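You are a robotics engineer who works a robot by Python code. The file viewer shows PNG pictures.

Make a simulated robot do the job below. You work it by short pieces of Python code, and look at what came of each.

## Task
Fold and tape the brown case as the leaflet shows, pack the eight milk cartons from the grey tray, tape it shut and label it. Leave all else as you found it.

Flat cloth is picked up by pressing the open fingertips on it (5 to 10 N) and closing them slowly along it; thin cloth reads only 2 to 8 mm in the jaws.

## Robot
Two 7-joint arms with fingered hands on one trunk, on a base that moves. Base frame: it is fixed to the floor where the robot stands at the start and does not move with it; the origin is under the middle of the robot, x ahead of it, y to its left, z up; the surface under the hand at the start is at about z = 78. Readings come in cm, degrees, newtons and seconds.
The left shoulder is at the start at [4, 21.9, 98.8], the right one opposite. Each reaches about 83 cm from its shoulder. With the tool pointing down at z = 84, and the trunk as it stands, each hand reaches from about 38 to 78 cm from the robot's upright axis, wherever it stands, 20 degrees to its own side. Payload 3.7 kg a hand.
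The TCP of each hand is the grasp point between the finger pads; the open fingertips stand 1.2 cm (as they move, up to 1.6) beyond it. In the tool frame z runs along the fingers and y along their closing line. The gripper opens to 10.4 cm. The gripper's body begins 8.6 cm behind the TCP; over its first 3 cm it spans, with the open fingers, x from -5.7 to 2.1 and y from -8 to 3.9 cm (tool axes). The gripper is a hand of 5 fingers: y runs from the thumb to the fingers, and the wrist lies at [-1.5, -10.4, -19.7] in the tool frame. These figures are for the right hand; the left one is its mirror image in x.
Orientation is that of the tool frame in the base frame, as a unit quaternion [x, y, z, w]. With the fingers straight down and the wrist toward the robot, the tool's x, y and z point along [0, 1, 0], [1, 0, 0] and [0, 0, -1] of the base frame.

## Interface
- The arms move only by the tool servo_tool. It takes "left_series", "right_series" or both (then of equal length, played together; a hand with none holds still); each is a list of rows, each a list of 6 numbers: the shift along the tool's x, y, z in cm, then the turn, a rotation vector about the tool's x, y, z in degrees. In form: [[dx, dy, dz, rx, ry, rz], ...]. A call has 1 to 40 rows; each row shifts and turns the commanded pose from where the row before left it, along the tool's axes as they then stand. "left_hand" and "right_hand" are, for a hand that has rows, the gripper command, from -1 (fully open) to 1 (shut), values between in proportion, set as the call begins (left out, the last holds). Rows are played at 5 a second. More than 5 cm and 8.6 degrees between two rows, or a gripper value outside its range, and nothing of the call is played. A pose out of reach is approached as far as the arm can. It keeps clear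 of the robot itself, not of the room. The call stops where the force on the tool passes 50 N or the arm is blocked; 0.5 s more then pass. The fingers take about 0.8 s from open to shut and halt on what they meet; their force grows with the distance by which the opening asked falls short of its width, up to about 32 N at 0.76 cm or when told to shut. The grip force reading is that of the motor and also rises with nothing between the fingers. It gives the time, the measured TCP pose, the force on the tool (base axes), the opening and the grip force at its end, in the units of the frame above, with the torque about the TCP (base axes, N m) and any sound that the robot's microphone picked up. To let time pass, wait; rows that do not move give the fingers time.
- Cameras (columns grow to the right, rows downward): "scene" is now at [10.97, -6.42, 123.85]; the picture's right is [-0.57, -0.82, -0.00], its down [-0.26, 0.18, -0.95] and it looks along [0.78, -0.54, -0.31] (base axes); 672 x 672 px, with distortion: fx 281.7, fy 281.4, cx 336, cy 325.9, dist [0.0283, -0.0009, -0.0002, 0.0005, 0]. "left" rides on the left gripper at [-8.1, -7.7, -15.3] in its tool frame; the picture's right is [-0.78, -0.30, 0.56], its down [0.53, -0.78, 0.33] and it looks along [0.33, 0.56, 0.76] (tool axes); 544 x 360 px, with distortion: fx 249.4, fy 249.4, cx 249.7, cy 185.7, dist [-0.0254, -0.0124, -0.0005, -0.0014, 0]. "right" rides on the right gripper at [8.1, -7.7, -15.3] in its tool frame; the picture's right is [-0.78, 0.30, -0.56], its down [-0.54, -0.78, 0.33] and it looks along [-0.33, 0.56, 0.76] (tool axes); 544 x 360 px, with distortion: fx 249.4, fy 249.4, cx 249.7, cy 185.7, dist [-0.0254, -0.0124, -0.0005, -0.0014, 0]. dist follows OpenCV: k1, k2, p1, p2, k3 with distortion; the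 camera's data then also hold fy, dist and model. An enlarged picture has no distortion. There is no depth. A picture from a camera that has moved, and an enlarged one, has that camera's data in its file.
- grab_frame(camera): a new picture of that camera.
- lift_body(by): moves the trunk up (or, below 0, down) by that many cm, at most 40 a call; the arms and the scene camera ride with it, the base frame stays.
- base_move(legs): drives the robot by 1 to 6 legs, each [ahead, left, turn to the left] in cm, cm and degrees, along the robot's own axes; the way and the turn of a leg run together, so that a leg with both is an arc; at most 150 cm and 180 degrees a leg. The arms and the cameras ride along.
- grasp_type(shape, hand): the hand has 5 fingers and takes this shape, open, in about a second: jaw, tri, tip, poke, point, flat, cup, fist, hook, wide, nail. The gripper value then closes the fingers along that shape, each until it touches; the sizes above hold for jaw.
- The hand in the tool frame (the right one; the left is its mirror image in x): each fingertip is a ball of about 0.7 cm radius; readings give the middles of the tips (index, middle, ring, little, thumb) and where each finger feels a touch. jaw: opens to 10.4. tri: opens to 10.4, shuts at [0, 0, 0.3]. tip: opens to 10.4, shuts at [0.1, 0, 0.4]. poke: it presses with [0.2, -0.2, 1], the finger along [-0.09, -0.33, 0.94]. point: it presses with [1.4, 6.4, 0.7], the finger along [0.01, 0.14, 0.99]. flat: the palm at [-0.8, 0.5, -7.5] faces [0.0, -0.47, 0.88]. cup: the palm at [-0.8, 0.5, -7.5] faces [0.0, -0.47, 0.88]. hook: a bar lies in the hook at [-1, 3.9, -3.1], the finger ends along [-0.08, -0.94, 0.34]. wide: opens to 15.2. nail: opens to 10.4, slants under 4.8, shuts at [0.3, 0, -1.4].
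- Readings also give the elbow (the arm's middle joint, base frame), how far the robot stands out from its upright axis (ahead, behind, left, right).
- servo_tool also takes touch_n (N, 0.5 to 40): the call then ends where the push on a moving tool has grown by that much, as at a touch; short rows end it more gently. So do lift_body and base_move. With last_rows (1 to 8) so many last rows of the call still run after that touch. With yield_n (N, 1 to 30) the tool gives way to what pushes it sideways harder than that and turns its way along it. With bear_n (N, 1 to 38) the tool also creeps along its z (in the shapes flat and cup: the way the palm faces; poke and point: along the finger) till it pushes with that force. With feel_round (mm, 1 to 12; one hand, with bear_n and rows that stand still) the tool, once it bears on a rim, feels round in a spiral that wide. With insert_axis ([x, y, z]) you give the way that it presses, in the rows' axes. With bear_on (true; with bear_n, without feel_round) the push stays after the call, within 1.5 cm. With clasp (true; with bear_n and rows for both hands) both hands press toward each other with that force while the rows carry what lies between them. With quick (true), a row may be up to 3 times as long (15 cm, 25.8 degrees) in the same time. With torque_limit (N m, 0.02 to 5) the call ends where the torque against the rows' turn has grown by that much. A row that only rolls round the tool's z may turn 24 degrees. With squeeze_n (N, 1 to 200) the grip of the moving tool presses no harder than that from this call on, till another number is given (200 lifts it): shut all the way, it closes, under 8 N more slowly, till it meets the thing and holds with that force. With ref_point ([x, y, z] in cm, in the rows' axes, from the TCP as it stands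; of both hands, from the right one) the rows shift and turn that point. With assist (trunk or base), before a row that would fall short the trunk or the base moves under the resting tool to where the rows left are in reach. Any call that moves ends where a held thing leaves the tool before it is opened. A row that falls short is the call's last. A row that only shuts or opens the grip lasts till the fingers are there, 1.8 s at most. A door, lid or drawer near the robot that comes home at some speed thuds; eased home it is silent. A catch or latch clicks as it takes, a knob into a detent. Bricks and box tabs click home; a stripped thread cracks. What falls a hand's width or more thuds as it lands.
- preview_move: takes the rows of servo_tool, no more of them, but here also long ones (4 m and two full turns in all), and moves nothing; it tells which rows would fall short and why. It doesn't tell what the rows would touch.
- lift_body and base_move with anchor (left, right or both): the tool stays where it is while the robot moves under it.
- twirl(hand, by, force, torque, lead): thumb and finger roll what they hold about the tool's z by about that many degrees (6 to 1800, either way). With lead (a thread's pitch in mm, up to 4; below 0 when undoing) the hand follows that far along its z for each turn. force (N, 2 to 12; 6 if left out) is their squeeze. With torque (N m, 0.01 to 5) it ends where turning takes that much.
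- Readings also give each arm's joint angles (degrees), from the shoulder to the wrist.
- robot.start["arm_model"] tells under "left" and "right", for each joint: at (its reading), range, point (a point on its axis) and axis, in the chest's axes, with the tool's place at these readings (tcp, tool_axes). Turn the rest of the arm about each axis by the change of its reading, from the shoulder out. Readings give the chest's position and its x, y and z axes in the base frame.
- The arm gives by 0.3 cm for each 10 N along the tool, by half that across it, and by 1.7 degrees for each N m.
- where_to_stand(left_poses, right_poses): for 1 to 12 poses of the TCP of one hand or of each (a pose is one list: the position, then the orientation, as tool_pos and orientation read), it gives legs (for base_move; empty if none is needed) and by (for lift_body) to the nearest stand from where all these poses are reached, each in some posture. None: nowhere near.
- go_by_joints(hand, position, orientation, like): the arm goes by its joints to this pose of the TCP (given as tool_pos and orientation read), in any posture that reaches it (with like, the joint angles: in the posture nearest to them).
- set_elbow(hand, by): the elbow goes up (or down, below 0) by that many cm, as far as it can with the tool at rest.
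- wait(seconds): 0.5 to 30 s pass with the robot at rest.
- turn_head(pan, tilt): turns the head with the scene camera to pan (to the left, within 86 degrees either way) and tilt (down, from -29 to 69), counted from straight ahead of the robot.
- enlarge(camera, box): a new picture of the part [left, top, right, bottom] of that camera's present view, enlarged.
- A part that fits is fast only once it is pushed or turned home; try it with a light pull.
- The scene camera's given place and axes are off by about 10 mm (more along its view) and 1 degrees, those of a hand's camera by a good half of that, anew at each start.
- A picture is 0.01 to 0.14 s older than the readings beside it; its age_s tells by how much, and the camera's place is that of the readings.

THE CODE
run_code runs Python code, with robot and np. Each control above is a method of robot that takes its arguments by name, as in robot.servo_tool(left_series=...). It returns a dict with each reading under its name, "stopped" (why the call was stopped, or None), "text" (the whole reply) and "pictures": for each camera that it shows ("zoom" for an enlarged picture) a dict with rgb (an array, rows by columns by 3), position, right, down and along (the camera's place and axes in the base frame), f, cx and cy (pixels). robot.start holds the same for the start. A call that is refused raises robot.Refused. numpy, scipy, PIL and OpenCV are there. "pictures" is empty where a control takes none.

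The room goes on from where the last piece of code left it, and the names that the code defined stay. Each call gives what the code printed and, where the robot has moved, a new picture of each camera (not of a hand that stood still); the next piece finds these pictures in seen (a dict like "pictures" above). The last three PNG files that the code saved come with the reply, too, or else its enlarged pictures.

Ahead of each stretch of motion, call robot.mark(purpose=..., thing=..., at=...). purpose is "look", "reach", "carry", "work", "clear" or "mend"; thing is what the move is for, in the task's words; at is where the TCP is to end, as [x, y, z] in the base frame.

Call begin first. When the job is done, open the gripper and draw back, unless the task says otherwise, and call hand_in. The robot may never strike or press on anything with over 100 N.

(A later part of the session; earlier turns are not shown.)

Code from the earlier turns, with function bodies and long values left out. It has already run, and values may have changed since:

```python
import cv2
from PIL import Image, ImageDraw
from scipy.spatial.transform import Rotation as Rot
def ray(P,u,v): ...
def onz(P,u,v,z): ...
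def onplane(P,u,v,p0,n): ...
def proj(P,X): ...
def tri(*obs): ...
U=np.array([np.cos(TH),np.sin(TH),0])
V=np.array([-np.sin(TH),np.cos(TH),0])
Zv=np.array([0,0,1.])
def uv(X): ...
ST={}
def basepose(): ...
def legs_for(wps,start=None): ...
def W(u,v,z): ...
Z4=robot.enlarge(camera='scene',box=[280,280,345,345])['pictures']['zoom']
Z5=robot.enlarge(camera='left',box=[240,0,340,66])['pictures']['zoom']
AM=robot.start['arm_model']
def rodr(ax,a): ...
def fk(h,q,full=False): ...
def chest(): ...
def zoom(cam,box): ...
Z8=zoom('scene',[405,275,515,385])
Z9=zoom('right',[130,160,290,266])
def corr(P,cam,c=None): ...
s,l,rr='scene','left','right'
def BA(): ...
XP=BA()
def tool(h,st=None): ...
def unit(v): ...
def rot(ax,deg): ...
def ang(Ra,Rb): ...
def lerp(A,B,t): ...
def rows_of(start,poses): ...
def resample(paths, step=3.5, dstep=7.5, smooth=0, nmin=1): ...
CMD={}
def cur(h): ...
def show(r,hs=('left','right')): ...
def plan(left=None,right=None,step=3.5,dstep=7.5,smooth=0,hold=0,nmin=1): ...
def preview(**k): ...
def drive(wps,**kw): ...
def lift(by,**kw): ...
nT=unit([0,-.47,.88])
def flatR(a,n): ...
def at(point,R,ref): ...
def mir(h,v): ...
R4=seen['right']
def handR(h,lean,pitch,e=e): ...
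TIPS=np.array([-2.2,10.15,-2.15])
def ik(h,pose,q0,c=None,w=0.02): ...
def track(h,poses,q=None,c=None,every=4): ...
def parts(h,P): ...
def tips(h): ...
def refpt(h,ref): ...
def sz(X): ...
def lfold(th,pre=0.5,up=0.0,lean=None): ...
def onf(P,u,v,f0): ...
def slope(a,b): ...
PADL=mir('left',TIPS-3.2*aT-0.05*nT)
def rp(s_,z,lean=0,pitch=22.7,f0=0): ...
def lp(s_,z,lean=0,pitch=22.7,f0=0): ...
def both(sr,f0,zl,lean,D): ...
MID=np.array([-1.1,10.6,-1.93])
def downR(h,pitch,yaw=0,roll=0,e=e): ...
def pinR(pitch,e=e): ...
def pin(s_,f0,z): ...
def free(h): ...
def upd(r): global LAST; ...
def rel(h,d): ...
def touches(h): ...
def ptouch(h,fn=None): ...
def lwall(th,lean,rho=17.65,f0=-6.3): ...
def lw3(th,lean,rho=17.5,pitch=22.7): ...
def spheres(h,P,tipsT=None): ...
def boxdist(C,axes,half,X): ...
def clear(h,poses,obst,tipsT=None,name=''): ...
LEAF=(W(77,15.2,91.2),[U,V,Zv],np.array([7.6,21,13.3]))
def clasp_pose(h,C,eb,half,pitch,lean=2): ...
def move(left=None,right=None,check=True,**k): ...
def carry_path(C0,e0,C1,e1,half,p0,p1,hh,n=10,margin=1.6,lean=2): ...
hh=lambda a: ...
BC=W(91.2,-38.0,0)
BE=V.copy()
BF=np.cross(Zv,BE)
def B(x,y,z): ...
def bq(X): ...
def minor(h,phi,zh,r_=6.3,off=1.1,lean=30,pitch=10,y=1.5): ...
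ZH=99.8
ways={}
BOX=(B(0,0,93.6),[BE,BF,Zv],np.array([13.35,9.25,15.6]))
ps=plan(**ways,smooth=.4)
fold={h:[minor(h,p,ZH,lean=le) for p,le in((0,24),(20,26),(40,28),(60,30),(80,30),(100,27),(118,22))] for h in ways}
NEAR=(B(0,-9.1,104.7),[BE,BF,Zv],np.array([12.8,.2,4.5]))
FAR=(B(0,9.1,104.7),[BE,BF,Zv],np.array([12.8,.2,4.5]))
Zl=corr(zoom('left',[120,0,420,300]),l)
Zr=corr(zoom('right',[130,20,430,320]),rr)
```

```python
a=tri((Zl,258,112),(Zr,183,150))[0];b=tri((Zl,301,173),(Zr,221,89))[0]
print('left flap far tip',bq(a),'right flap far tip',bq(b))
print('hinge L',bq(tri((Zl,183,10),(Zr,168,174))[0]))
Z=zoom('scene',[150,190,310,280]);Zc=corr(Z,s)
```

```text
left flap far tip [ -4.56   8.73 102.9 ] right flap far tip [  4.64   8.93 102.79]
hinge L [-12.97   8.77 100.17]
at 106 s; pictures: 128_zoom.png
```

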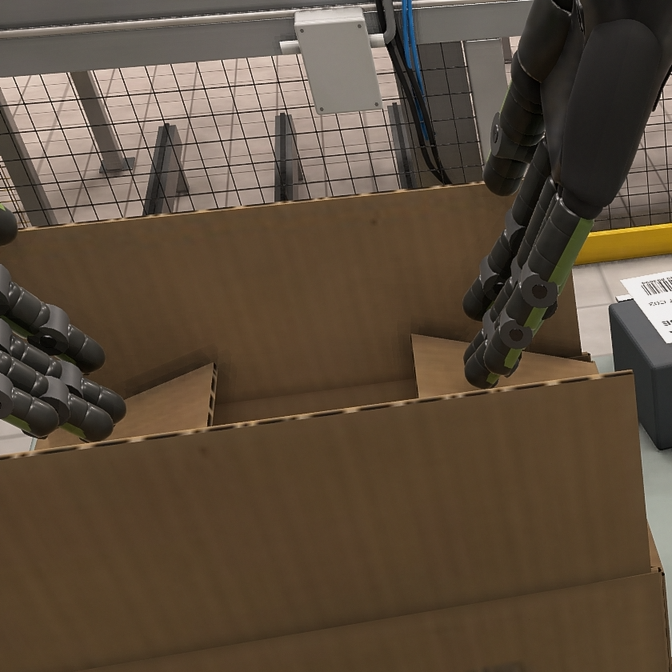

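```python
fold={h:[minor(h,p,ZH,lean=le) for p,le in((75,23),(100,22),(120,20),(138,16))] for h in ways}
for h in fold: clear(h,fold[h],[NEAR,FAR])
robot.mark(purpose='work',thing='brown case: fold the short bottom flaps in',at=list(fold['right'][-1][0]))
r=move(**fold,step=1.6,hold=1,smooth=.3);ptouch('left',bq);ptouch('right',bq)
robot.mark(purpose='clear',thing='brown case: short bottom flaps',at=list(rel('right',Zv*12)[0]))
up={h:[minor(h,110,ZH,lean=18),minor(h,70,ZH,lean=18,off=3,r_=6.5)] for h in ways}
r=move(**up,step=2.5,smooth=.3)
Zl=corr(zoom('left',[120,0,420,300]),l);Zr=corr(zoom('right',[130,20,430,320]),rr)
```

```text
left [[3.8 3.6 3.6 3.6]
 [2.5 2.5 2.5 2.5]]
 right [[3.8 3.6 3.6 3.6]
 [2.6 2.6 2.6 2.6]]
stopped: None t 108.4
left uv [ 89.92 -41.88 105.86] F [0.35 1.15 3.4 ] T [ 0.09 -0.    0.03] gap 0.02 grip 0.1 q [75.3, 25.7, -37.6, 67.0, -93.2, 93.9, -55.7]
right uv [ 90.17 -34.14 106.05] F [-0.42 -1.73  3.9 ] T [-0.    0.05  0.06] gap 0.0 grip 0.0 q [83.9, 20.6, -57.6, 66.3, 95.3, -79.6, 131.6]
  | left_touch: [-, [1.4, 11.22, -1.57], -, -, -]
  | right_touch: [-, [-1.51, 10.79, -2.31], -, -, -]
  | left joints allow a turn about the tool's z of: [100.0, -40.0]
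  | right joints allow a turn about the tool's z of: [40.0, -90.0]
   left 7 rows; off target [-0.17 -0.01 -0.01] 0.31
   right 7 rows; off target [ 0.09 -0.02  0.18] 0.45
left tips [[-8.57, 3.67, 97.09], [-7.57, 1.78, 95.98], [-8.09, -0.59, 96.47], [-8.72, -3.28, 98.32], [-9.88, 5.81, 101.95]]
   touch [None, [-7.69, 1.47, 95.1], None, None, None]
right tips [[8.43, 3.56, 97.3], [7.77, 1.44, 96.22], [8.12, -0.84, 96.6], [8.75, -3.47, 98.52], [9.8, 5.5, 102.21]]
   touch [None, [8.34, 1.09, 95.86], None, None, None]
stopped: None t 109.9
left uv [ 89.95 -42.29 114.94] F [0.64 0.29 0.  ] T [ 0.01 -0.    0.04] gap 0.02 grip 0.1 q [86.8, 23.2, -36.8, 58.2, -90.2, 99.6, -54.3]
right uv [ 90.23 -33.85 115.06] F [ 0.55  0.25 -0.5 ] T [ 0.   -0.01  0.01] gap 0.0 grip 0.0 q [93.1, 17.1, -53.8, 58.1, 98.1, -87.1, 132.4]
  | left joints allow a turn about the tool's z of: [110.0, -30.0]
  | right joints allow a turn about the tool's z of: [30.0, -100.0]
   left 4 rows; off target [-0.14 -0.11 -0.06] 0.26
   right 4 rows; off target [ 0.15 -0.03  0.06] 0.41
at 110 s; pictures: scene, right, left, 133_zoom.png, 134_zoom.png
```

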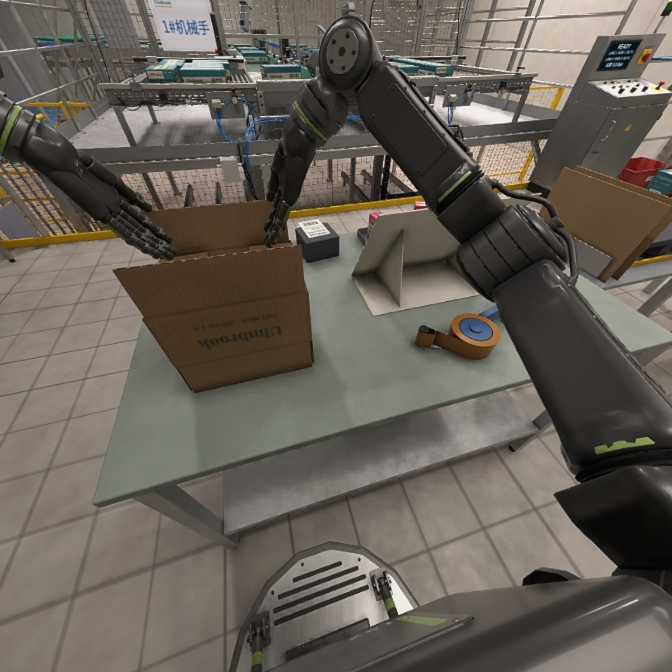

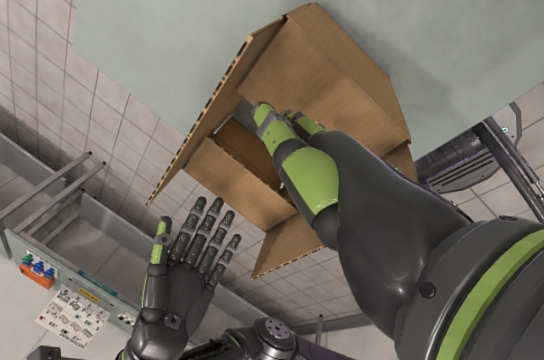

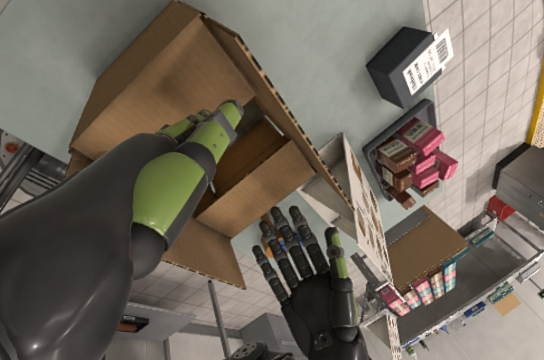

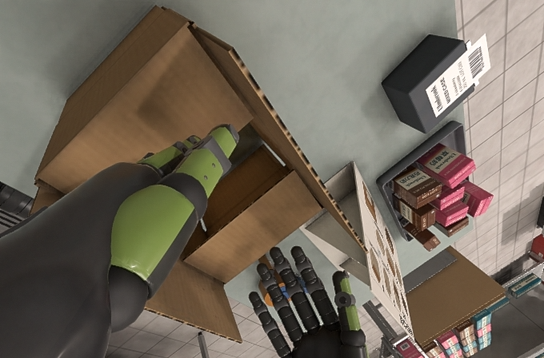

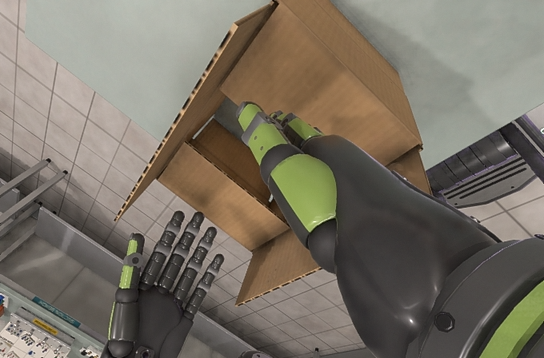

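```python
a=tri((Zl,254,116),(Zr,186,142))[0];b=tri((Zl,294,171),(Zr,221,91))[0]
print('left flap far tip',bq(a),'right flap far tip',bq(b))
print('far major top',bq(tri((Zl,233,47),(Zr,116,220))[0]),'near top',bq(tri((Zl,241,343),(corr(seen['scene'],s),302,245))[0]))
Z8c,Z9c=corr(Z8,s),corr(Z9,rr)
hub=XP['hub'];rol=XP['roller']
print('hub',uv(hub),'roller',uv(rol),np.linalg.norm((hub-rol)[:2]))
for n,p in dict(rollL=(201,208),rollR=(357,208),rollT=(278,125),rollB=(280,293)).items(): print(n,uv(onz(Z9c,*p,83.35)),np.linalg.norm((onz(Z9c,*p,83.35)-hub)[:2]))
for n,p in dict(rL=(116,73),rR=(156,73)).items(): print(n,np.linalg.norm((onz(Z9c,*p,83.55)-rol)[:2]))
print('blade top outer',uv(tri((Z8c,188,385),(Z9c,146,117),(corr(Z4,s),331,397),(corr(Z5,l),325,177))[0]),'blade inner',uv(tri((Z8c,186,363),(Z9c,163,106),(corr(Z4,s),304,391),(corr(Z5,l),303,185))[0]),'blade bottom',uv(tri((Z8c,160,457),(Z9c,123,140))[0]))
print('handle root',uv(tri((Z8c,428,276),(Z9c,362,190))[0]))
for n,p in dict(e1=(580,179),e2=(608,196),r1=(411,270),r2=(443,290)).items(): print(n,uv(onz(Z8c,*p,82.3)))
print('handle low edge',uv(onplane(Z8c,588,241,onz(Z8c,608,196,82.3),W(.85,.5,0))))
R4c=corr(R4,rr)
big=cv2.resize(R4['rgb'][150:270,115:295],None,fx=5,fy=5,interpolation=cv2.INTER_CUBIC);Image.fromarray(big).save('gun.png')
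Zg=corr(zoom('scene',[405,285,525,375]),s)
```

```text
left flap far tip [ -4.14   8.84 100.36] right flap far tip [  4.06   8.89 100.61]
far major top [-12.58   9.41 109.22] near top [ 12.78  -8.97 109.08]
hub [103.53  13.38  83.72] roller [100.61   1.68  83.58] 12.050802094838458
rollL [106.08   8.79  83.35] 5.242084605893773
rollR [101.05  18.35  83.35] 5.5593500578622175
rollT [98.67 11.09 83.35] 5.368188670467673
rollB [108.5   15.39  83.35] 5.361628871307285
rL 1.152650108823796
rR 1.242228357776516
blade top outer [102.77   3.46  83.45] blade inner [101.61   4.03  83.48] blade bottom [102.6    3.57  78.29]
handle root [99.26 18.58 82.6 ]
e1 [95.1 30.5 82.3]
e2 [96.58 30.99 82.3 ]
r1 [98.4  18.32 82.3 ]
r2 [99.98 18.96 82.3 ]
handle low edge [94.93 33.78 76.97]
at 110 s; pictures: gun.png
```

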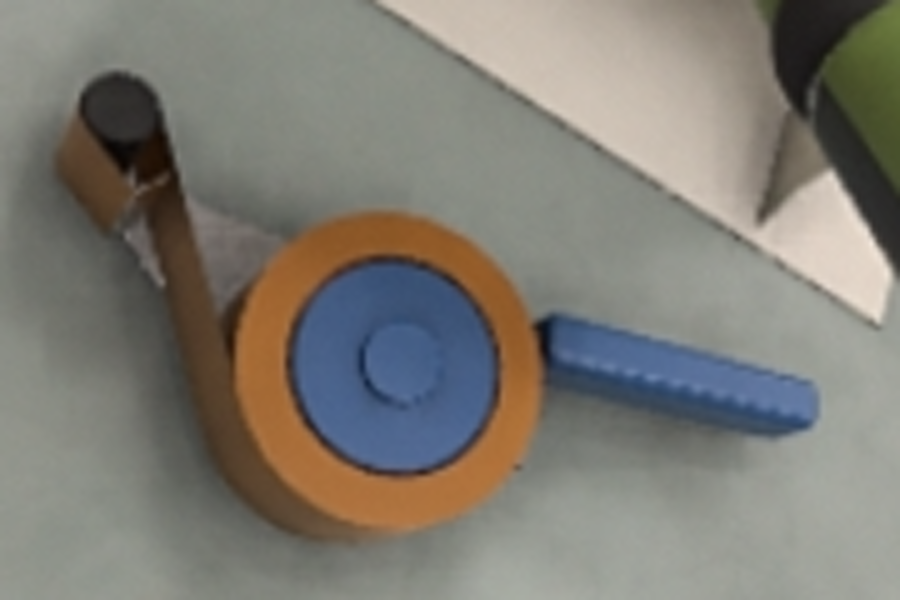

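```python
gh0=unit(W(95.85-99.25,30.7-18.6,0));gb0=np.cross(-Zv,gh0);print(uv(gh0),uv(gb0))
GUN0=rol.copy();GUN0[2]=80.9
GR=np.array([18.6,3.26,0.3])
def gunpose(c,hh_,bb,gr=None):
    gr=GR if gr is None else gr;k=np.cross(hh_,bb);return (c+gr[0]*hh_+gr[1]*bb+gr[2]*k,np.array([-hh_,-bb,k]).T)
PICK=gunpose(GUN0,gh0,gb0);print(uv(PICK[0]))
def tape(x,z,al,y=0):
    a=np.radians(al);return gunpose(B(x,y,z),np.cos(a)*Zv-np.sin(a)*BE,np.cos(a)*BE+np.sin(a)*Zv)
def chest_at(u,v,hd,z):
    a=np.radians(hd);fw=U*np.cos(a)+V*np.sin(a);lf=np.cross(Zv,fw);return (W(u,v,z)+0.15*fw-0.25*lf,np.array([fw,lf,Zv]).T)
def padR(h,pitch,yawn=0,e_=None):
    R=downR(h,pitch,e=BE if e_ is None else e_);return rot(R@nT,yawn)@R
PADR=mir('right',mir('left',PADL))
def major(h,phi,x,pitch,yawn,r_=9.0,ZM=100.2):
    sg=-1 if h=='left' else 1;t=np.radians(phi)
    y=sg*(8.9-r_*np.sin(t)+0.35*np.cos(t));z=ZM+r_*np.cos(t)+0.35*np.sin(t)
    return at(B(x,y,z),padR(h,pitch,yawn),PADL if h=='left' else PADR)
for vv in(-33.4,-39.5,-42):
    c=chest_at(151.2,vv,180,110.7);print('stand',vv)
    seq=[major('right',0,7,35,-22.7),major('right',50,7,35,-22.7),(PICK[0]+Zv*25-V*15,PICK[1]),(PICK[0]+Zv*8,PICK[1]),PICK,(PICK[0]+Zv*15,PICK[1]),tape(20,105,0),tape(14.6,95.5,-10),tape(13,101.7,15),tape(0,101.7,35),tape(-13,101.7,52),tape(-14.6,95,55),tape(-14.6,95,30)]
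    q=ST['right_joint angles'];prev=cur('right')
    for P in seq:
        q,w=track('right',[lerp(prev,P,t) for t in(.25,.5,.75,1)],q,c,every=0);prev=P
        print(np.round(q),round(w,2),'elbow',uv(c[0]+c[1]@fk('right',q,True)[2][3]).round())
```

```text
[-0.27  0.96  0.  ] [0.96 0.27 0.  ]
[98.71 20.47 80.6 ]
stand -33.4
[ 96.  16. -68.  63.  79. -80.  31.] 0.01 elbow [116.  -5. 115.]
[ 92.  25. -69.  88.  77. -80.  46.] 0.0 elbow [118.   0. 112.]
[ 89.  67. -61.  88.  86. -81.   5.] 0.0 elbow [133.  17. 112.]
[ 68.  74. -65.  67. 100. -58. -29.] 0.0 elbow [137.  19. 108.]
[ 59.  71. -67.  63. 105. -48. -34.] 0.0 elbow [136.  18. 105.]
[ 77.  73. -63.  66.  96. -69. -26.] 0.0 elbow [136.  18. 109.]
[ 89.  58. -61. 106.  70. -30. -66.] 0.01 elbow [129.  14. 111.]
[ 60.  54. -47. 113.  39. -21. -44.] 0.01 elbow [129.  13. 102.]
[ 88.  38. -60. 107.  50. -49. -61.] 0.0 elbow [121.   7. 111.]
[ 99.   4. -73.  85.  43. -64. -63.] 0.0 elbow [116. -11. 117.]
[110. -23. -90.  52.  57. -55. -72.] 4.18 elbow [120. -26. 121.]
[100. -23. -90.  56.  45. -55. -70.] 5.95 elbow [119. -26. 116.]
[102. -17. -88.  62.  37. -50. -45.] 3.83 elbow [118. -22. 117.]
stand -39.5
[ 94.  24. -65.  66.  80. -82.  26.] 0.01 elbow [117.  -7. 114.]
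[ 89.  34. -65.  91.  79. -82.  40.] 0.0 elbow [120.  -1. 111.]
[ 87.  69. -58.  79.  87. -82.  -7.] 0.0 elbow [134.  11. 111.]
[ 69.  68. -58.  48. 101. -65. -44.] 0.0 elbow [134.  11. 107.]
[ 59.  65. -58.  42. 107. -57. -51.] 0.0 elbow [134.  10. 104.]
[ 79.  68. -58.  47.  95. -74. -41.] 0.0 elbow [134.  11. 109.]
[ 81.  63. -51. 102.  89. -32. -86.] 0.01 elbow [131.  10. 110.]
[ 58.  63. -46. 110.  65. -13. -66.] 0.01 elbow [133.  10. 104.]
[ 83.  46. -53. 108.  59. -47. -71.] 0.0 elbow [124.   4. 109.]
[ 95.  14. -68.  94.  44. -66. -68.] 0.0 elbow [116. -12. 114.]
[106. -22. -82.  52.  51. -63. -77.] 0.02 elbow [120. -31. 119.]
[101. -23. -90.  54.  47. -59. -71.] 1.1 elbow [119. -32. 116.]
[ 98.  -5. -84.  77.  34. -55. -47.] 0.01 elbow [116. -22. 116.]
stand -42
[ 93.  26. -64.  67.  81. -82.  24.] 0.01 elbow [118.  -8. 113.]
[ 88.  37. -63.  91.  80. -82.  37.] 0.0 elbow [121.  -2. 111.]
[ 87.  69. -56.  74.  88. -83. -11.] 0.0 elbow [134.   9. 111.]
[ 71.  64. -56.  36.  99. -69. -52.] 0.01 elbow [132.   8. 107.]
[ 63.  60. -54.  28. 105. -62. -60.] 0.0 elbow [131.   7. 104.]
[ 83.  64. -57.  35.  93. -77. -48.] 0.0 elbow [132.   8. 110.]
[ 79.  64. -48. 100.  96. -33. -94.] 0.01 elbow [132.   8. 109.]
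[ 62.  68. -52. 108.  87.  -9. -84.] 0.01 elbow [135.   9. 106.]
[ 83.  50. -54. 108.  64. -45. -75.] 0.01 elbow [126.   3. 110.]
[ 95.  18. -68.  97.  46. -65. -68.] 0.0 elbow [117. -12. 114.]
[104. -16. -80.  60.  48. -65. -76.] 0.01 elbow [118. -31. 119.]
[101. -20. -90.  57.  47. -61. -70.] 0.01 elbow [119. -33. 116.]
[ 97.  -0. -83.  83.  34. -56. -47.] 0.01 elbow [116. -22. 115.]
at 110 s; pictures: none, as the robot has not moved
```

```python
def hold2(x=3,pitch=-20,dz=0): return at(B(x,-9.0,100.55+dz),padR('left',pitch,0),PADL)
for st in((151.2,-40,190),(151.2,-40,195)):
    c=chest_at(*st,110.7);print('stand',st)
    seq=[major('right',0,7,35,-22.7),major('right',50,7,35,-22.7),(PICK[0]+Zv*25-V*15,PICK[1]),(PICK[0]+Zv*8,PICK[1]),PICK,(PICK[0]+Zv*15,PICK[1]),tape(20,105,0),tape(14.6,95.5,-10),tape(13,101.7,15),tape(0,101.7,35),tape(-13,101.7,52),tape(-14.6,95,55),tape(-14.6,95,30)]
    for h,seq in(('right',seq),('left',[major('left',0,-6.5,-30,10),major('left',45,-6.5,-18,10),major('left',90,-6.5,2,10),hold2()])):
        q=ST[h+'_joint angles'];prev=cur(h)
        for P in seq:
            q,w=track(h,[lerp(prev,P,t) for t in(.25,.5,.75,1)],q,c,every=0);prev=P
            print(h,np.round(q),round(w,2),'elbow',uv(c[0]+c[1]@fk(h,q,True)[2][3]).round())
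```

```text
stand (151.2, -40, 190)
right [ 91.  40. -61.  79.  79. -85.  32.] 0.0 elbow [115.  -5. 112.]
right [ 86.  49. -61. 101.  79. -84.  44.] 0.0 elbow [118.  -1. 110.]
right [ 83.  86. -55.  85.  92. -81.  -7.] 0.0 elbow [134.  11. 112.]
right [ 67.  87. -71.  54. 117. -59. -47.] 0.0 elbow [134.  11. 110.]
right [ 57.  83. -75.  50. 131. -49. -57.] 0.0 elbow [133.  11. 108.]
right [ 76.  86. -63.  54. 106. -71. -41.] 0.0 elbow [134.  11. 111.]
right [ 85.  82. -57. 109.  95. -27. -86.] 0.01 elbow [132.  11. 111.]
right [ 35.  82. -26. 117.  44.  -6. -39.] 0.05 elbow [134.  11. 108.]
right [ 75.  60. -42. 116.  60. -52. -70.] 0.01 elbow [122.   4. 108.]
right [ 90.  25. -61. 104.  41. -75. -68.] 0.0 elbow [112. -13. 112.]
right [ 98.  -8. -73.  67.  38. -76. -76.] 0.0 elbow [114. -31. 116.]
right [ 95. -11. -82.  64.  36. -71. -70.] 0.0 elbow [115. -32. 114.]
right [ 89.   7. -73.  89.  27. -67. -52.] 0.0 elbow [112. -23. 111.]
left [ 135.  -18. -147.  124. -164.   88.  -19.] 0.54 elbow [127. -55. 131.]
left [ 134.  -12. -147.  114. -164.   66.  -24.] 0.59 elbow [127. -59. 131.]
left [ 121.    5. -132.  106. -151.   50.  -56.] 0.06 elbow [124. -68. 126.]
left [ 108.  -20. -128.  104. -156.   96.  -43.] 0.01 elbow [121. -55. 119.]
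stand (151.2, -40, 195)
right [ 89.  47. -59.  85.  79. -87.  34.] 0.0 elbow [114.  -4. 112.]
right [ 84.  56. -58. 105.  80. -85.  46.] 0.0 elbow [117.  -0. 110.]
right [ 82.  95. -56.  88.  95. -80.  -7.] 0.0 elbow [135.  11. 112.]
right [ 75.  95. -83.  56. 123. -57. -49.] 0.01 elbow [134.  11. 111.]
right [ 68.  91. -95.  52. 142. -46. -62.] 0.0 elbow [132.  10. 110.]
right [ 79.  95. -70.  56. 111. -69. -43.] 0.0 elbow [134.  11. 112.]
right [ 92.  91. -64. 112.  97. -26. -86.] 0.01 elbow [132.  11. 112.]
right [ 135.   96. -127.  120.   36.   -5.  -29.] 0.11 elbow [134.  11. 109.]
right [ 144.   73. -123.  120.   59.  -30.  -49.] 0.01 elbow [127.   7. 119.]
right [ 135.   32. -117.  108.   54.  -46.  -35.] 0.0 elbow [118. -10. 130.]
right [ 127.   -4. -115.   73.   71.  -53.  -54.] 0.0 elbow [118. -30. 129.]
right [ 119.   -9. -118.   70.   64.  -54.  -49.] 0.0 elbow [117. -33. 125.]
right [ 120.   12. -112.   94.   40.  -52.  -19.] 0.0 elbow [114. -22. 126.]
left [ 137.  -23. -146.  120. -164.   84.  -17.] 0.64 elbow [129. -55. 131.]
left [ 136.  -19. -147.  109. -164.   62.  -20.] 0.55 elbow [129. -57. 131.]
left [ 122.   -2. -132.  101. -150.   45.  -55.] 0.13 elbow [126. -67. 126.]
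left [ 107.  -23. -126.  100. -159.   93.  -46.] 0.02 elbow [123. -56. 118.]
at 110 s; pictures: none, as the robot has not moved
```

```python
robot.mark(purpose='reach',thing='brown case: long bottom flaps',at=list(major('right',0,7,35,-22.7)[0]))
drive([(151.2,-40,188)],anchor='both')
for h in('left','right'): ptouch(h,bq)
def ikall(h,P,c=None,n=30,seed=0):
    rs=np.random.RandomState(seed);rg=AM[h]['rg'];out=[];cc=chest() if c is None else c
    for i in range(n):
        q,er=ik(h,P,rs.uniform(rg[:,0],rg[:,1]),c,w=0.002)
        if er<0.1: out.append((q,uv(cc[0]+cc[1]@fk(h,q,True)[2][3])))
    out.sort(key=lambda x:x[1][2])
    for q,el in out: print(np.round(q),el.round(),'margin',np.minimum(q-rg[:,0],rg[:,1]-q).min().round())
ikall('left',major('left',0,-6.5,-25,10),n=20);print();ikall('left',major('left',90,-6.5,2,10),n=20)
```

```text
drive None [150.72 -39.52 188.  ]
left tips [[-8.27, 3.65, 106.18], [-7.52, 1.63, 104.99], [-7.77, -0.65, 105.46], [-8.46, -3.3, 107.42], [-9.74, 5.81, 110.98]]
   touch []
right tips [[8.64, 3.48, 106.16], [8.21, 1.41, 104.98], [8.3, -0.93, 105.49], [9.0, -3.55, 107.4], [10.19, 5.45, 111.0]]
   touch []
[ 18.  -8. -36. 128. -23. -61.  11.] [138. -58.  81.] margin 15.0
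[ 18.  -8. -36. 128. -23. -61.  12.] [138. -58.  81.] margin 15.0
[ 18.  -8. -36. 128. -23. -61.  12.] [138. -58.  81.] margin 15.0
[ 18.  -8. -36. 128. -23. -61.  12.] [138. -58.  81.] margin 15.0
[ 19.  -7. -37. 128. -23. -62.  13.] [138. -58.  81.] margin 16.0
[ 22.  -3. -39. 128. -23. -64.  18.] [136. -61.  82.] margin 16.0
[  8. -23. -29. 128. 161.  55. 171.] [142. -49.  82.] margin 0.0
[  8. -23. -29. 128. 161.  55. 171.] [142. -49.  82.] margin 0.0
[  27.    2.  -44.  128.  157.   67. -153.] [135. -64.  83.] margin 7.0
[ 43.  15. -58. 128. -22. -76.  48.] [129. -71.  88.] margin 16.0
[ 45.  16. -60. 128. -21. -76.  50.] [129. -72.  89.] margin 16.0
[ 49.  18. -63. 128. -20. -78.  55.] [128. -73.  91.] margin 16.0
[  93.   23. -105.  128.   -7.  -89.   98.] [122. -76. 111.] margin 16.0
[ 138.  -11. -146.  128. -164.   84.  -21.] [127. -58. 132.] margin 0.0
[ 138.  -11. -146.  128. -164.   84.  -21.] [127. -58. 132.] margin 0.0

[ 34.  -8. -31. 109.  -6. -81.  16.] [130. -59.  85.] margin 15.0
[ 34.  -8. -31. 109.  -6. -81.  16.] [130. -59.  85.] margin 15.0
[ 35.  -8. -31. 109.  -6. -81.  16.] [130. -59.  85.] margin 15.0
[ 35.  -8. -31. 109.  -6. -81.  17.] [130. -59.  85.] margin 15.0
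[ 39.  -2. -36. 109.  -2. -82.  24.] [129. -62.  86.] margin 21.0
[ 42.   2. -40. 109.   1. -82.  30.] [128. -65.  88.] margin 25.0
[ 51.  11. -52. 109.   8. -81.  44.] [126. -70.  91.] margin 34.0
[ 64.  18. -66. 109.  15. -78.  59.] [123. -74.  97.] margin 35.0
[ 103.   19. -110.  109.   28.  -63.   99.] [121. -75. 116.] margin 35.0
[ 109.   17. -118.  109. -151.   59.  -74.] [122. -73. 120.] margin 13.0
[ 110.   16. -118.  109. -151.   59.  -73.] [122. -73. 120.] margin 13.0
[ 112.   15. -120.  109. -151.   58.  -71.] [122. -73. 121.] margin 13.0
[ 113.   15. -122.  109. -151.   57.  -70.] [122. -72. 121.] margin 13.0
at 112 s; pictures: scene, right, left
```

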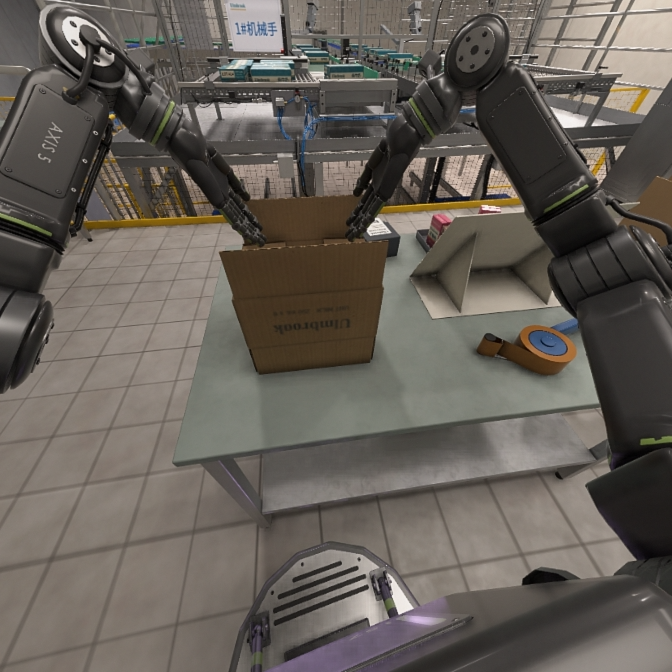

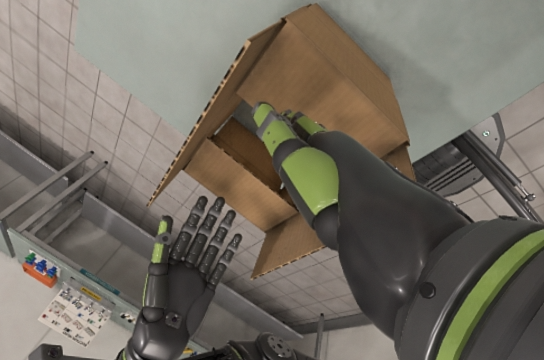

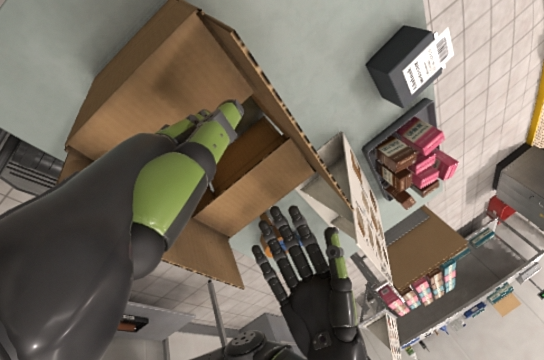

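```python
def jpath(h,q0,q1,n=12,c=None):
    cc,C=chest() if c is None else c;out=[]
    for t in np.linspace(0,1,n):
        p,R=fk(h,np.array(q0)*(1-t)+np.array(q1)*t);out.append((cc+C@p,C@R))
    return out
BOX=(B(0,0,93.6),[BE,BF,Zv],np.array([13.35,9.25,15.6]))
Lup=rel('left',Zv*7-BE*4)
Rpre=major('right',0,7,35,-22.7);Rpre=(Rpre[0]+Zv*2.5+BF*1.0,Rpre[1])
Rup=rel('right',Zv*8+BE*1)
Lh=major('left',0,-7.5,-22,10);Lh=(Lh[0]+Zv*4-BF*2,Lh[1])
q0,_=track('left',[lerp(cur('left'),Lup,t) for t in(.5,1)],every=0)
q1,er=ik('left',Lh,[45,16,-58,125,-20,-76,48]);print(np.round(q0),np.round(q1),er)
JP=jpath('left',q0,q1);clear('left',JP,[BOX])
XR,rR=spheres('right',Rpre)
print([round(float((np.linalg.norm(spheres('left',P)[0][:,None]-XR[None],axis=2)-spheres('left',P)[1][:,None]-rR[None]).min()),1) for P in JP])
print([bq(P[0]).round().tolist() for P in JP])
ps=plan(left=[lerp(cur('left'),Lup,.5),Lup],right=[Rup,Rpre],smooth=.4)
NEAR=(B(0,-9.1,104.7),[BE,BF,Zv],np.array([12.8,.2,4.5]));FAR=(B(0,9.1,104.7),[BE,BF,Zv],np.array([12.8,.2,4.5]))
for h in ps: clear(h,ps[h],[NEAR,FAR])
r=preview(left=[lerp(cur('left'),Lup,.5),Lup],right=[Rup,Rpre],smooth=.4)
```

```text
[107.   0. -40.  19. -92. 100. -68.] [ 49.  14. -54. 135. -12. -88.  44.] 0.006282050111461511
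 left [[ 2.   4.4  8.  12.3 11.5  8.5  4.6  1.3  2.8  7.   6.6  3.8]]
[13.2, 5.8, 2.4, 2.1, 0.5, 1.0, 1.1, -0.4, -0.4, 0.7, 5.6, 13.1]
[[-8.0, 1.0, 122.0], [-4.0, 5.0, 125.0], [-1.0, 6.0, 128.0], [1.0, 5.0, 132.0], [1.0, 4.0, 134.0], [0.0, 3.0, 135.0], [-1.0, 1.0, 134.0], [-3.0, 0.0, 131.0], [-4.0, -1.0, 126.0], [-5.0, -4.0, 119.0], [-6.0, -8.0, 112.0], [-6.0, -13.0, 105.0]]
 left [[4.8 5.  5.1 5.2 5.4 5.5 5.6 5.7 5.8 5.9 6.1 6.2 6.3 6.5 6.6 6.8 6.9]
 [3.8 4.5 4.5 4.6 4.6 4.7 4.8 4.9 4.9 5.  5.1 5.2 5.3 5.5 5.6 5.7 5.8]]
 right [[ 4.8  6.4  7.3  8.2  9.2 10.3 11.4 12.2 13.1 13.6 14.1 14.5 14.3 13.8 13.2 12.5 11.7]
 [ 4.7  5.   4.4  3.7  3.1  2.1  1.2  0.7  0.6  0.2  0.3  0.9  0.8  1.1  1.4  1.8  2. ]]
17 rows; every row is in reach
left fingertips at the last pose, as now bent (base frame): [[58.6, -82.3, 113.1], [60.8, -82.6, 111.8], [62.7, -83.7, 112.3], [64.9, -85.4, 114.3], [56.1, -82.8, 117.9]]
right fingertips at the last pose, as now bent (base frame): [[58.2, -65.4, 111.2], [57.5, -63.2, 110.1], [58.6, -61.1, 110.1], [60.8, -58.8, 110.9], [61.7, -67.9, 114.3]]
at 112 s; pictures: scene
```

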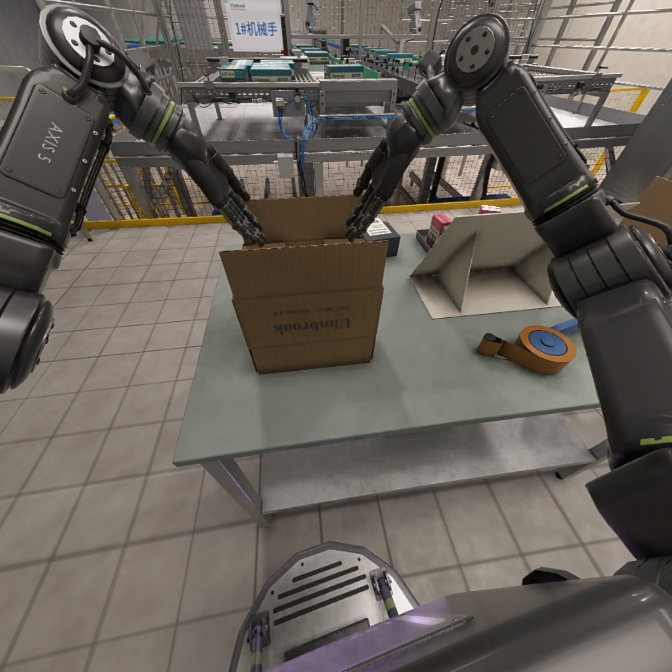

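```python
L1_=rel('left',Zv*6.5-BE*3-BF*1);Lup=rel('left',Zv*7-BE*13-BF*9)
Rup=rel('right',Zv*9+BE*1);Rmid=lerp(Rup,Rpre,.6);Rmid=(Rmid[0]+Zv*2,Rmid[1])
Lh=major('left',0,-15,-15,10);Lh=(Lh[0]+Zv*6-BF*1,Lh[1])
q0,_=track('left',[L1_,Lup],every=0)
q1,er=ik('left',Lh,[55,25,-58,125,-10,-80,48]);print(np.round(q0),np.round(q1),er)
JP=jpath('left',q0,q1);clear('left',JP,[BOX])
def hh_clear(PL,PR):
    a,ra=spheres('left',PL);b,rb=spheres('right',PR);return round(float((np.linalg.norm(a[:,None]-b[None],axis=2)-ra[:,None]-rb[None]).min()),1)
print([hh_clear(P,Rpre) for P in JP])
ways=dict(left=[L1_,lerp(L1_,Lup,.5),Lup],right=[Rup,Rmid,Rpre])
ps=plan(**ways,smooth=.4)
for h in ps: clear(h,ps[h],[NEAR,FAR])
r=preview(**ways,smooth=.4)
```

```text
[ 96.  27. -44.  64. -75. 103. -49.] [ 59.  29. -46. 138.  14. -89.  48.] 0.009398317763148527
 left [[ 6.9  5.1  9.6 14.7 15.8 11.5  8.5  8.6 11.2 12.5 10.3  5.6]]
[24.8, 18.1, 10.1, 4.9, 4.6, 7.2, 8.4, 9.1, 9.2, 9.7, 11.5, 16.8]
 left [[ 4.5  4.9  5.2  5.2  5.1  4.9  4.9  4.9  4.7  4.6  4.6  4.7  4.9  5.3  5.8  6.4  7.   7.6]
 [ 4.7  5.6  6.5  7.1  7.6  8.   8.4  8.9  9.4 10.  10.6 11.2 11.9 12.7 13.6 14.5 15.4 16.3]]
 right [[ 4.8  6.5  7.9  8.7  9.5 10.4 11.4 12.4 13.4 14.2 14.9 15.2 15.5 15.3 14.7 13.7 12.7 11.7]
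 [ 4.7  5.6  5.7  5.3  4.6  3.8  3.1  2.8  2.7  2.3  2.2  2.2  2.3  2.3  2.1  2.1  2.   2. ]]
18 rows; every row is in reach
left fingertips at the last pose, as now bent (base frame): [[63.0, -94.2, 113.0], [65.2, -94.5, 111.8], [67.1, -95.6, 112.3], [69.3, -97.4, 114.2], [60.5, -94.8, 117.8]]
right fingertips at the last pose, as now bent (base frame): [[58.1, -65.4, 111.2], [57.5, -63.2, 110.1], [58.6, -61.0, 110.1], [60.8, -58.8, 110.9], [61.7, -67.9, 114.2]]
at 112 s; pictures: scene
```

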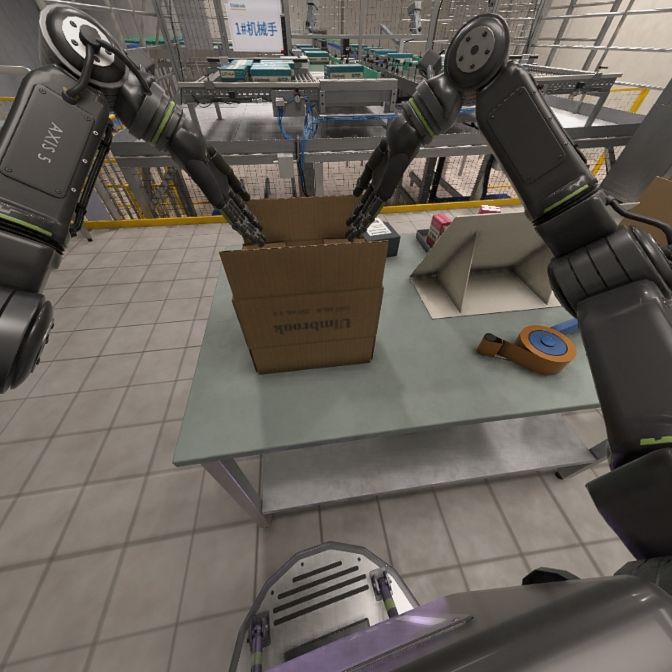

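```python
def joints(h,P,like=None):
    kw={} if like is None else dict(like=[float(x) for x in like])
    r=upd(robot.go_by_joints(hand=h,position=[float(x) for x in P[0]],orientation=[float(x) for x in Rot.from_matrix(P[1]).as_quat()],**kw));CMD.pop(h,None);show(r,[h]);print('off',uv(tool(h)[0]-P[0]),ang(tool(h)[1],P[1]));return r
robot.mark(purpose='reach',thing='brown case: long bottom flaps',at=list(Lh[0]))
r=move(**ways,smooth=.4)
q0=ST['left_joint angles'];JP=jpath('left',q0,q1);clear('left',JP,[BOX]);print([hh_clear(P,Rpre) for P in JP])
r=joints('left',Lh,q1)
```

```text
stopped: None t 116.0
left uv [ 98.94 -55.11 122.08] F [-0.87 -0.51  0.4 ] T [ 0.    0.   -0.04] gap 0.02 grip 0.0 q [95.8, 26.9, -42.2, 64.6, -75.6, 104.2, -48.2]
right uv [ 89.21 -31.31 109.35] F [-0.93  0.35 -0.2 ] T [ 0.02 -0.01  0.01] gap 0.0 grip 0.1 q [96.2, 33.3, -61.8, 71.1, 80.2, -87.1, 29.1]
  | left joints allow a turn about the tool's z of: [120.0, -30.0]
  | right joints allow a turn about the tool's z of: [90.0, -60.0]
   left 18 rows; off target [ 0.03 -0.22 -0.03] 0.25
   right 18 rows; off target [ 0.12 -0.11  0.17] 0.04
 left [[ 7.4  5.2  9.8 14.9 16.1 11.8  8.7  8.7 11.3 12.5 10.3  5.5]]
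[25.3, 18.4, 10.5, 5.4, 5.1, 7.8, 9.0, 9.6, 9.7, 10.0, 11.9, 17.1]
stopped: None t 120.9
left uv [104.52 -51.73 107.35] F [ 0.   -1.21  0.4 ] T [0.01 0.03 0.02] gap 0.02 grip 0.1 q [85.1, 42.1, -73.0, 137.9, 20.0, -81.6, 73.4]
off [-0.07 -0.07 -0.04] 0.29104141020614765
at 121 s; pictures: scene, right, left
```

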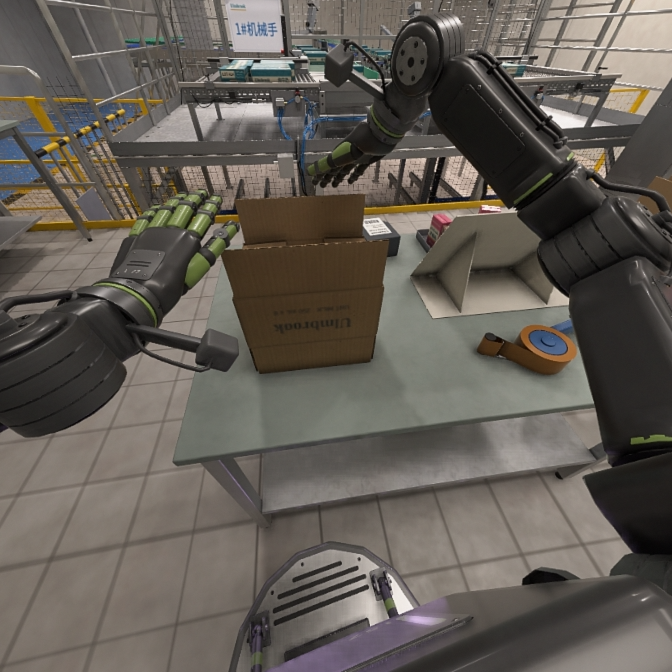

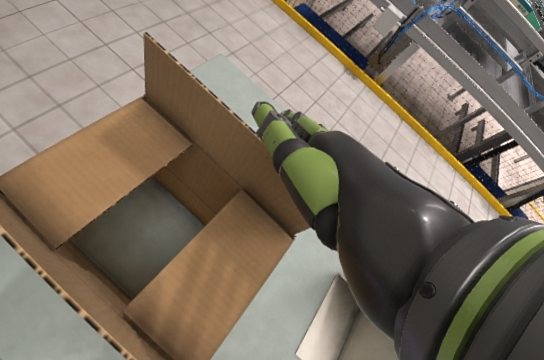

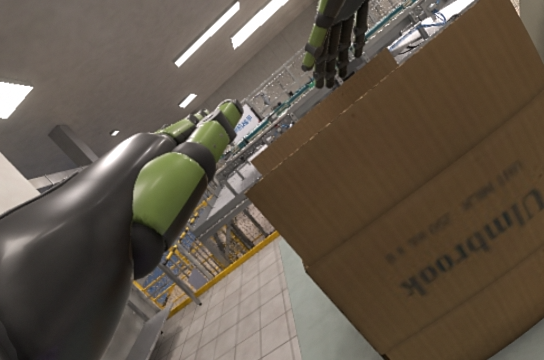

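```python
def lmaj(phi,pitch,lift_=0,x=-7.3,ZM=100.2):
    P=major('left',phi,x,pitch,10,ZM=ZM);return (P[0]+Zv*lift_,P[1])
def rmaj(phi,x=7.5,pitch=35,ZM=100.2,dz=0):
    if phi<=44: return major('right',phi,x,pitch,-22.7,ZM=ZM)
    t=np.radians(phi);r_=5.85;off=0.35+0.68
    return at(B(x,8.9-r_*np.sin(t)+off*np.cos(t),ZM+r_*np.cos(t)+off*np.sin(t)+dz),padR('right',pitch,-22.7),TIPS)
print(bq(rmaj(44)[0]),bq(rmaj(44.1)[0]))
seq=[(0,0,-25,0),(15,15,-25,0),(30,32,-23,0),(45,50,-19,0),(60,68,-14,0),(74,83,-8,0.15),(84,89,-2,0.55),(90,90,1,0.75)]
Lw=[lmaj(a,p,lf) for a,b,p,lf in seq];Rw=[rmaj(b) for a,b,p,lf in seq]
print([hh_clear(a,b) for a,b in zip(Lw,Rw)])
La=(Lw[0][0]+Zv*1.0-BF*0.6,Lw[0][1]);Ra=(Rw[0][0]+Zv*0.7+BF*0.6,Rw[0][1])
Lm=lerp(cur('left'),La,.6);Lm=(Lm[0]+Zv*1.5,Lm[1])
r=preview(left=[Lm,La]+Lw,right=[lerp(cur('right'),Ra,.6),Ra]+Rw,step=2)
clear('left',plan(left=[Lm,La])['left'],[NEAR])
robot.mark(purpose='reach',thing='brown case: long bottom flaps',at=list(La[0]))
r=move(left=[Lm,La],right=[lerp(cur('right'),Ra,.6),Ra],step=2.5,smooth=.4)
Zl=corr(zoom('left',[140,60,340,200]),l)
```

```text
[  7.3   -5.24 104.4 ] [  8.53  -4.96 104.34]
[12.2, 9.2, 5.9, 5.9, 5.0, 4.7, 4.8, 5.0]
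13 rows; every row is in reach
left fingertips at the last pose, as now bent (base frame): [[63.8, -74.7, 101.6], [61.6, -76.0, 101.3], [61.2, -78.4, 101.4], [62.0, -81.6, 101.4], [69.2, -75.0, 101.6]]
right fingertips at the last pose, as now bent (base frame): [[67.6, -67.8, 102.5], [67.0, -65.6, 101.4], [68.0, -63.5, 101.4], [70.3, -61.2, 102.2], [71.2, -70.4, 105.5]]
 left [[4.5 2.9 0.6]]
stopped: None t 122.8
left uv [102.77 -43.82 102.02] F [ 0.63  0.07 -0.8 ] T [-0.02  0.    0.01] gap 0.02 grip 0.0 q [74.4, 26.2, -87.0, 130.8, -12.9, -86.8, 79.9]
right uv [ 89.6  -30.76 107.38] F [ 0.2  -0.68  0.6 ] T [ 0.01 -0.    0.01] gap 0.0 grip 0.0 q [93.4, 36.2, -63.0, 75.6, 80.3, -84.5, 30.7]
  | left joints allow a turn about the tool's z of: [110.0, -70.0]
  | right joints allow a turn about the tool's z of: [100.0, -70.0]
   left 4 rows; off target [-0.02  0.14  0.05] 0.22
   right 4 rows; off target [ 0.11 -0.06 -0.  ] 0.22
at 123 s; pictures: scene, right, left, 150_zoom.png
```

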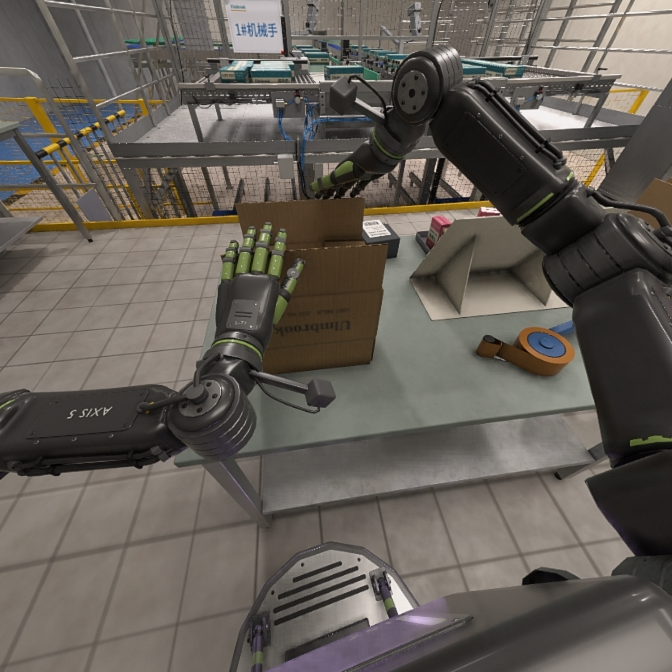

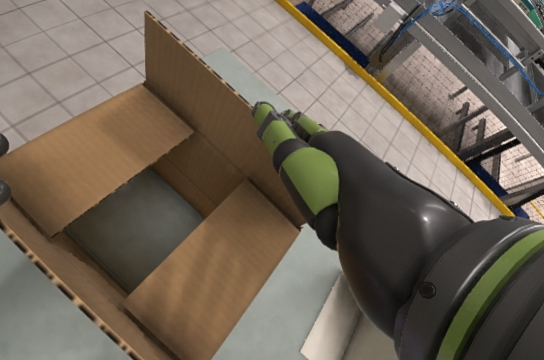

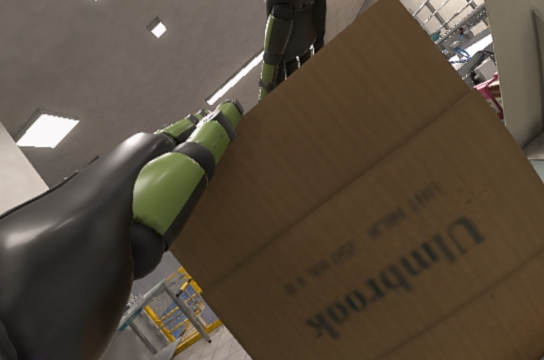

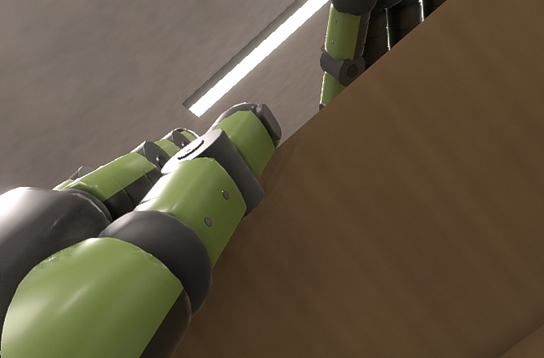

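```python
Rw=[rmaj(b) if b<=44 else rmaj(b,x=6.27) for a,b,p,lf in seq]
robot.mark(purpose='work',thing='brown case: fold the long bottom flaps down',at=list(Lw[-1][0]))
r=move(left=Lw[:4],right=Rw[:4],step=1.2,smooth=.3,hold=1);ptouch('left',bq);ptouch('right',bq)
```

```text
stopped: None t 125.1
left uv [ 96.54 -44.14  99.01] F [0.43 0.75 5.9 ] T [-0.17  0.18 -0.02] gap 9.61 grip 0.1 q [75.0, 25.7, -85.5, 117.3, -6.0, -74.2, 80.5]
right uv [ 96.6  -30.68 104.43] F [-2.35 -0.64  3.9 ] T [-0.17  0.38  0.01] gap 9.62 grip 0.0 q [87.8, 45.6, -61.4, 98.4, 79.3, -83.9, 42.5]
  | left_touch: [[-1.21, 7.16, -4.12], -, -, [5.5, 6.45, -4.36], -]
  | right_touch: [[1.31, 9.28, -2.07], -, -, [-5.24, 5.8, -3.93], -]
  | left joints allow a turn about the tool's z of: [190.0, -80.0]
  | right joints allow a turn about the tool's z of: [130.0, -110.0]
   left 9 rows; off target [-0.03 -0.18  0.2 ] 0.55
   right 9 rows; off target [-0.05  0.01  0.46] 1.05
left tips [[-3.76, -1.04, 107.54], [-5.72, 0.44, 108.08], [-8.04, -0.13, 108.0], [-10.76, -2.11, 107.49], [-1.58, -5.68, 106.14]]
   touch [[-4.17, -3.81, 106.98], None, None, [-10.9, -3.37, 107.03], None]
right tips [[3.24, 3.5, 106.55], [5.01, 5.1, 105.39], [7.42, 5.09, 105.42], [10.45, 3.77, 106.12], [2.54, -0.75, 109.5]]
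   touch [[3.28, 3.14, 106.14], None, None, [10.86, 2.26, 106.74], None]
at 125 s; pictures: scene, right, left
```

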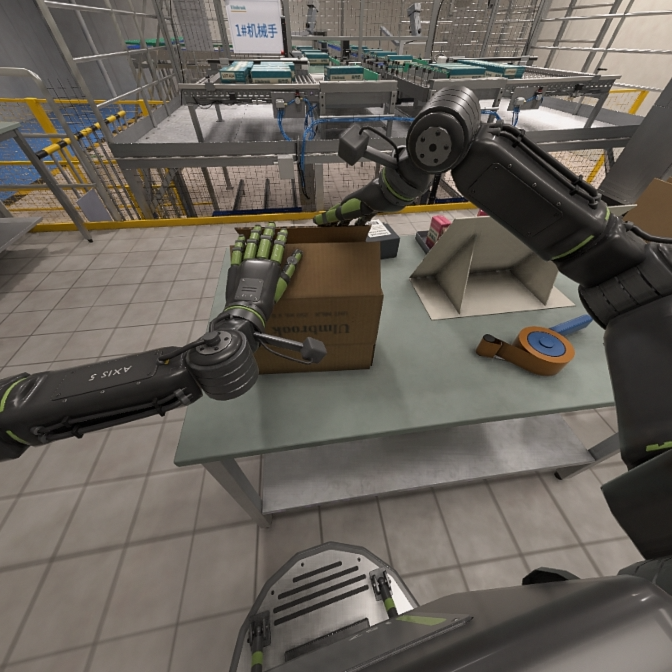

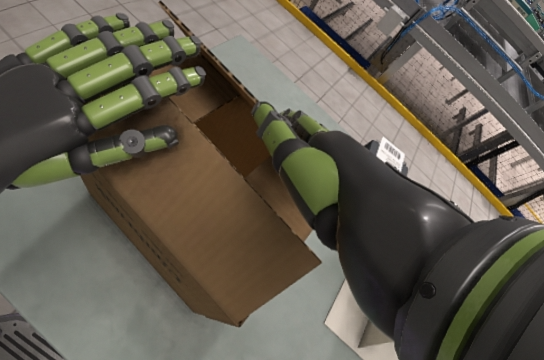

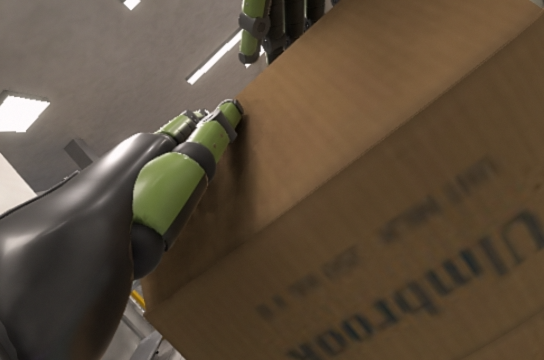

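```python
r=move(left=Lw[4:],right=Rw[4:],step=1.0,smooth=.3,hold=2);ptouch('left',bq);ptouch('right',bq)
Z=zoom('scene',[190,190,410,410]);Zc=corr(Z,s)
Rn=corr(seen['right'],rr)
```

```text
stopped: None t 127.8
left uv [ 96.35 -43.78  95.12] F [0.14 1.38 5.6 ] T [-0.1   0.23 -0.03] gap 0.03 grip 0.1 q [78.7, 24.0, -83.8, 110.4, 19.1, -72.2, 75.5]
right uv [ 98.69 -30.66 100.59] F [ 0.38 -0.59  2.3 ] T [-0.04  0.19 -0.01] gap 9.62 grip 0.2 q [83.0, 48.9, -63.0, 105.6, 76.8, -80.5, 46.3]
  | left_mean force: [0.01, 1.54, 6.8]
  | left_touch: [-, -, -, [5.53, 7.05, -3.69], [-3.97, 5.43, -4.19]]
  | right_mean force: [0.35, -0.14, 1.29]
  | right_touch: [-, [-1.2, 10.75, -1.4], [-3.45, 9.71, -1.75], -, -]
  | left joints allow a turn about the tool's z of: [50.0, -110.0]
  | right joints allow a turn about the tool's z of: [150.0, -120.0]
   left 7 rows; off target [0.08 0.18 0.46] 0.68
   right 7 rows; off target [0.01 0.04 0.14] 0.65
left tips [[-3.37, 1.95, 102.11], [-5.49, 3.4, 101.79], [-7.72, 2.8, 101.8], [-10.31, 0.78, 102.0], [-1.36, -3.08, 102.02]]
   touch [None, None, None, [-10.45, 0.25, 101.67], [-1.38, -3.01, 101.35]]
right tips [[3.38, 1.37, 102.64], [5.01, 3.14, 101.54], [7.4, 3.05, 101.5], [10.37, 2.01, 102.42], [2.53, -2.8, 105.59]]
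   touch [None, [4.97, 3.15, 100.9], [7.46, 2.96, 100.83], None, None]
at 128 s; pictures: scene, right, left, 157_zoom.png
```

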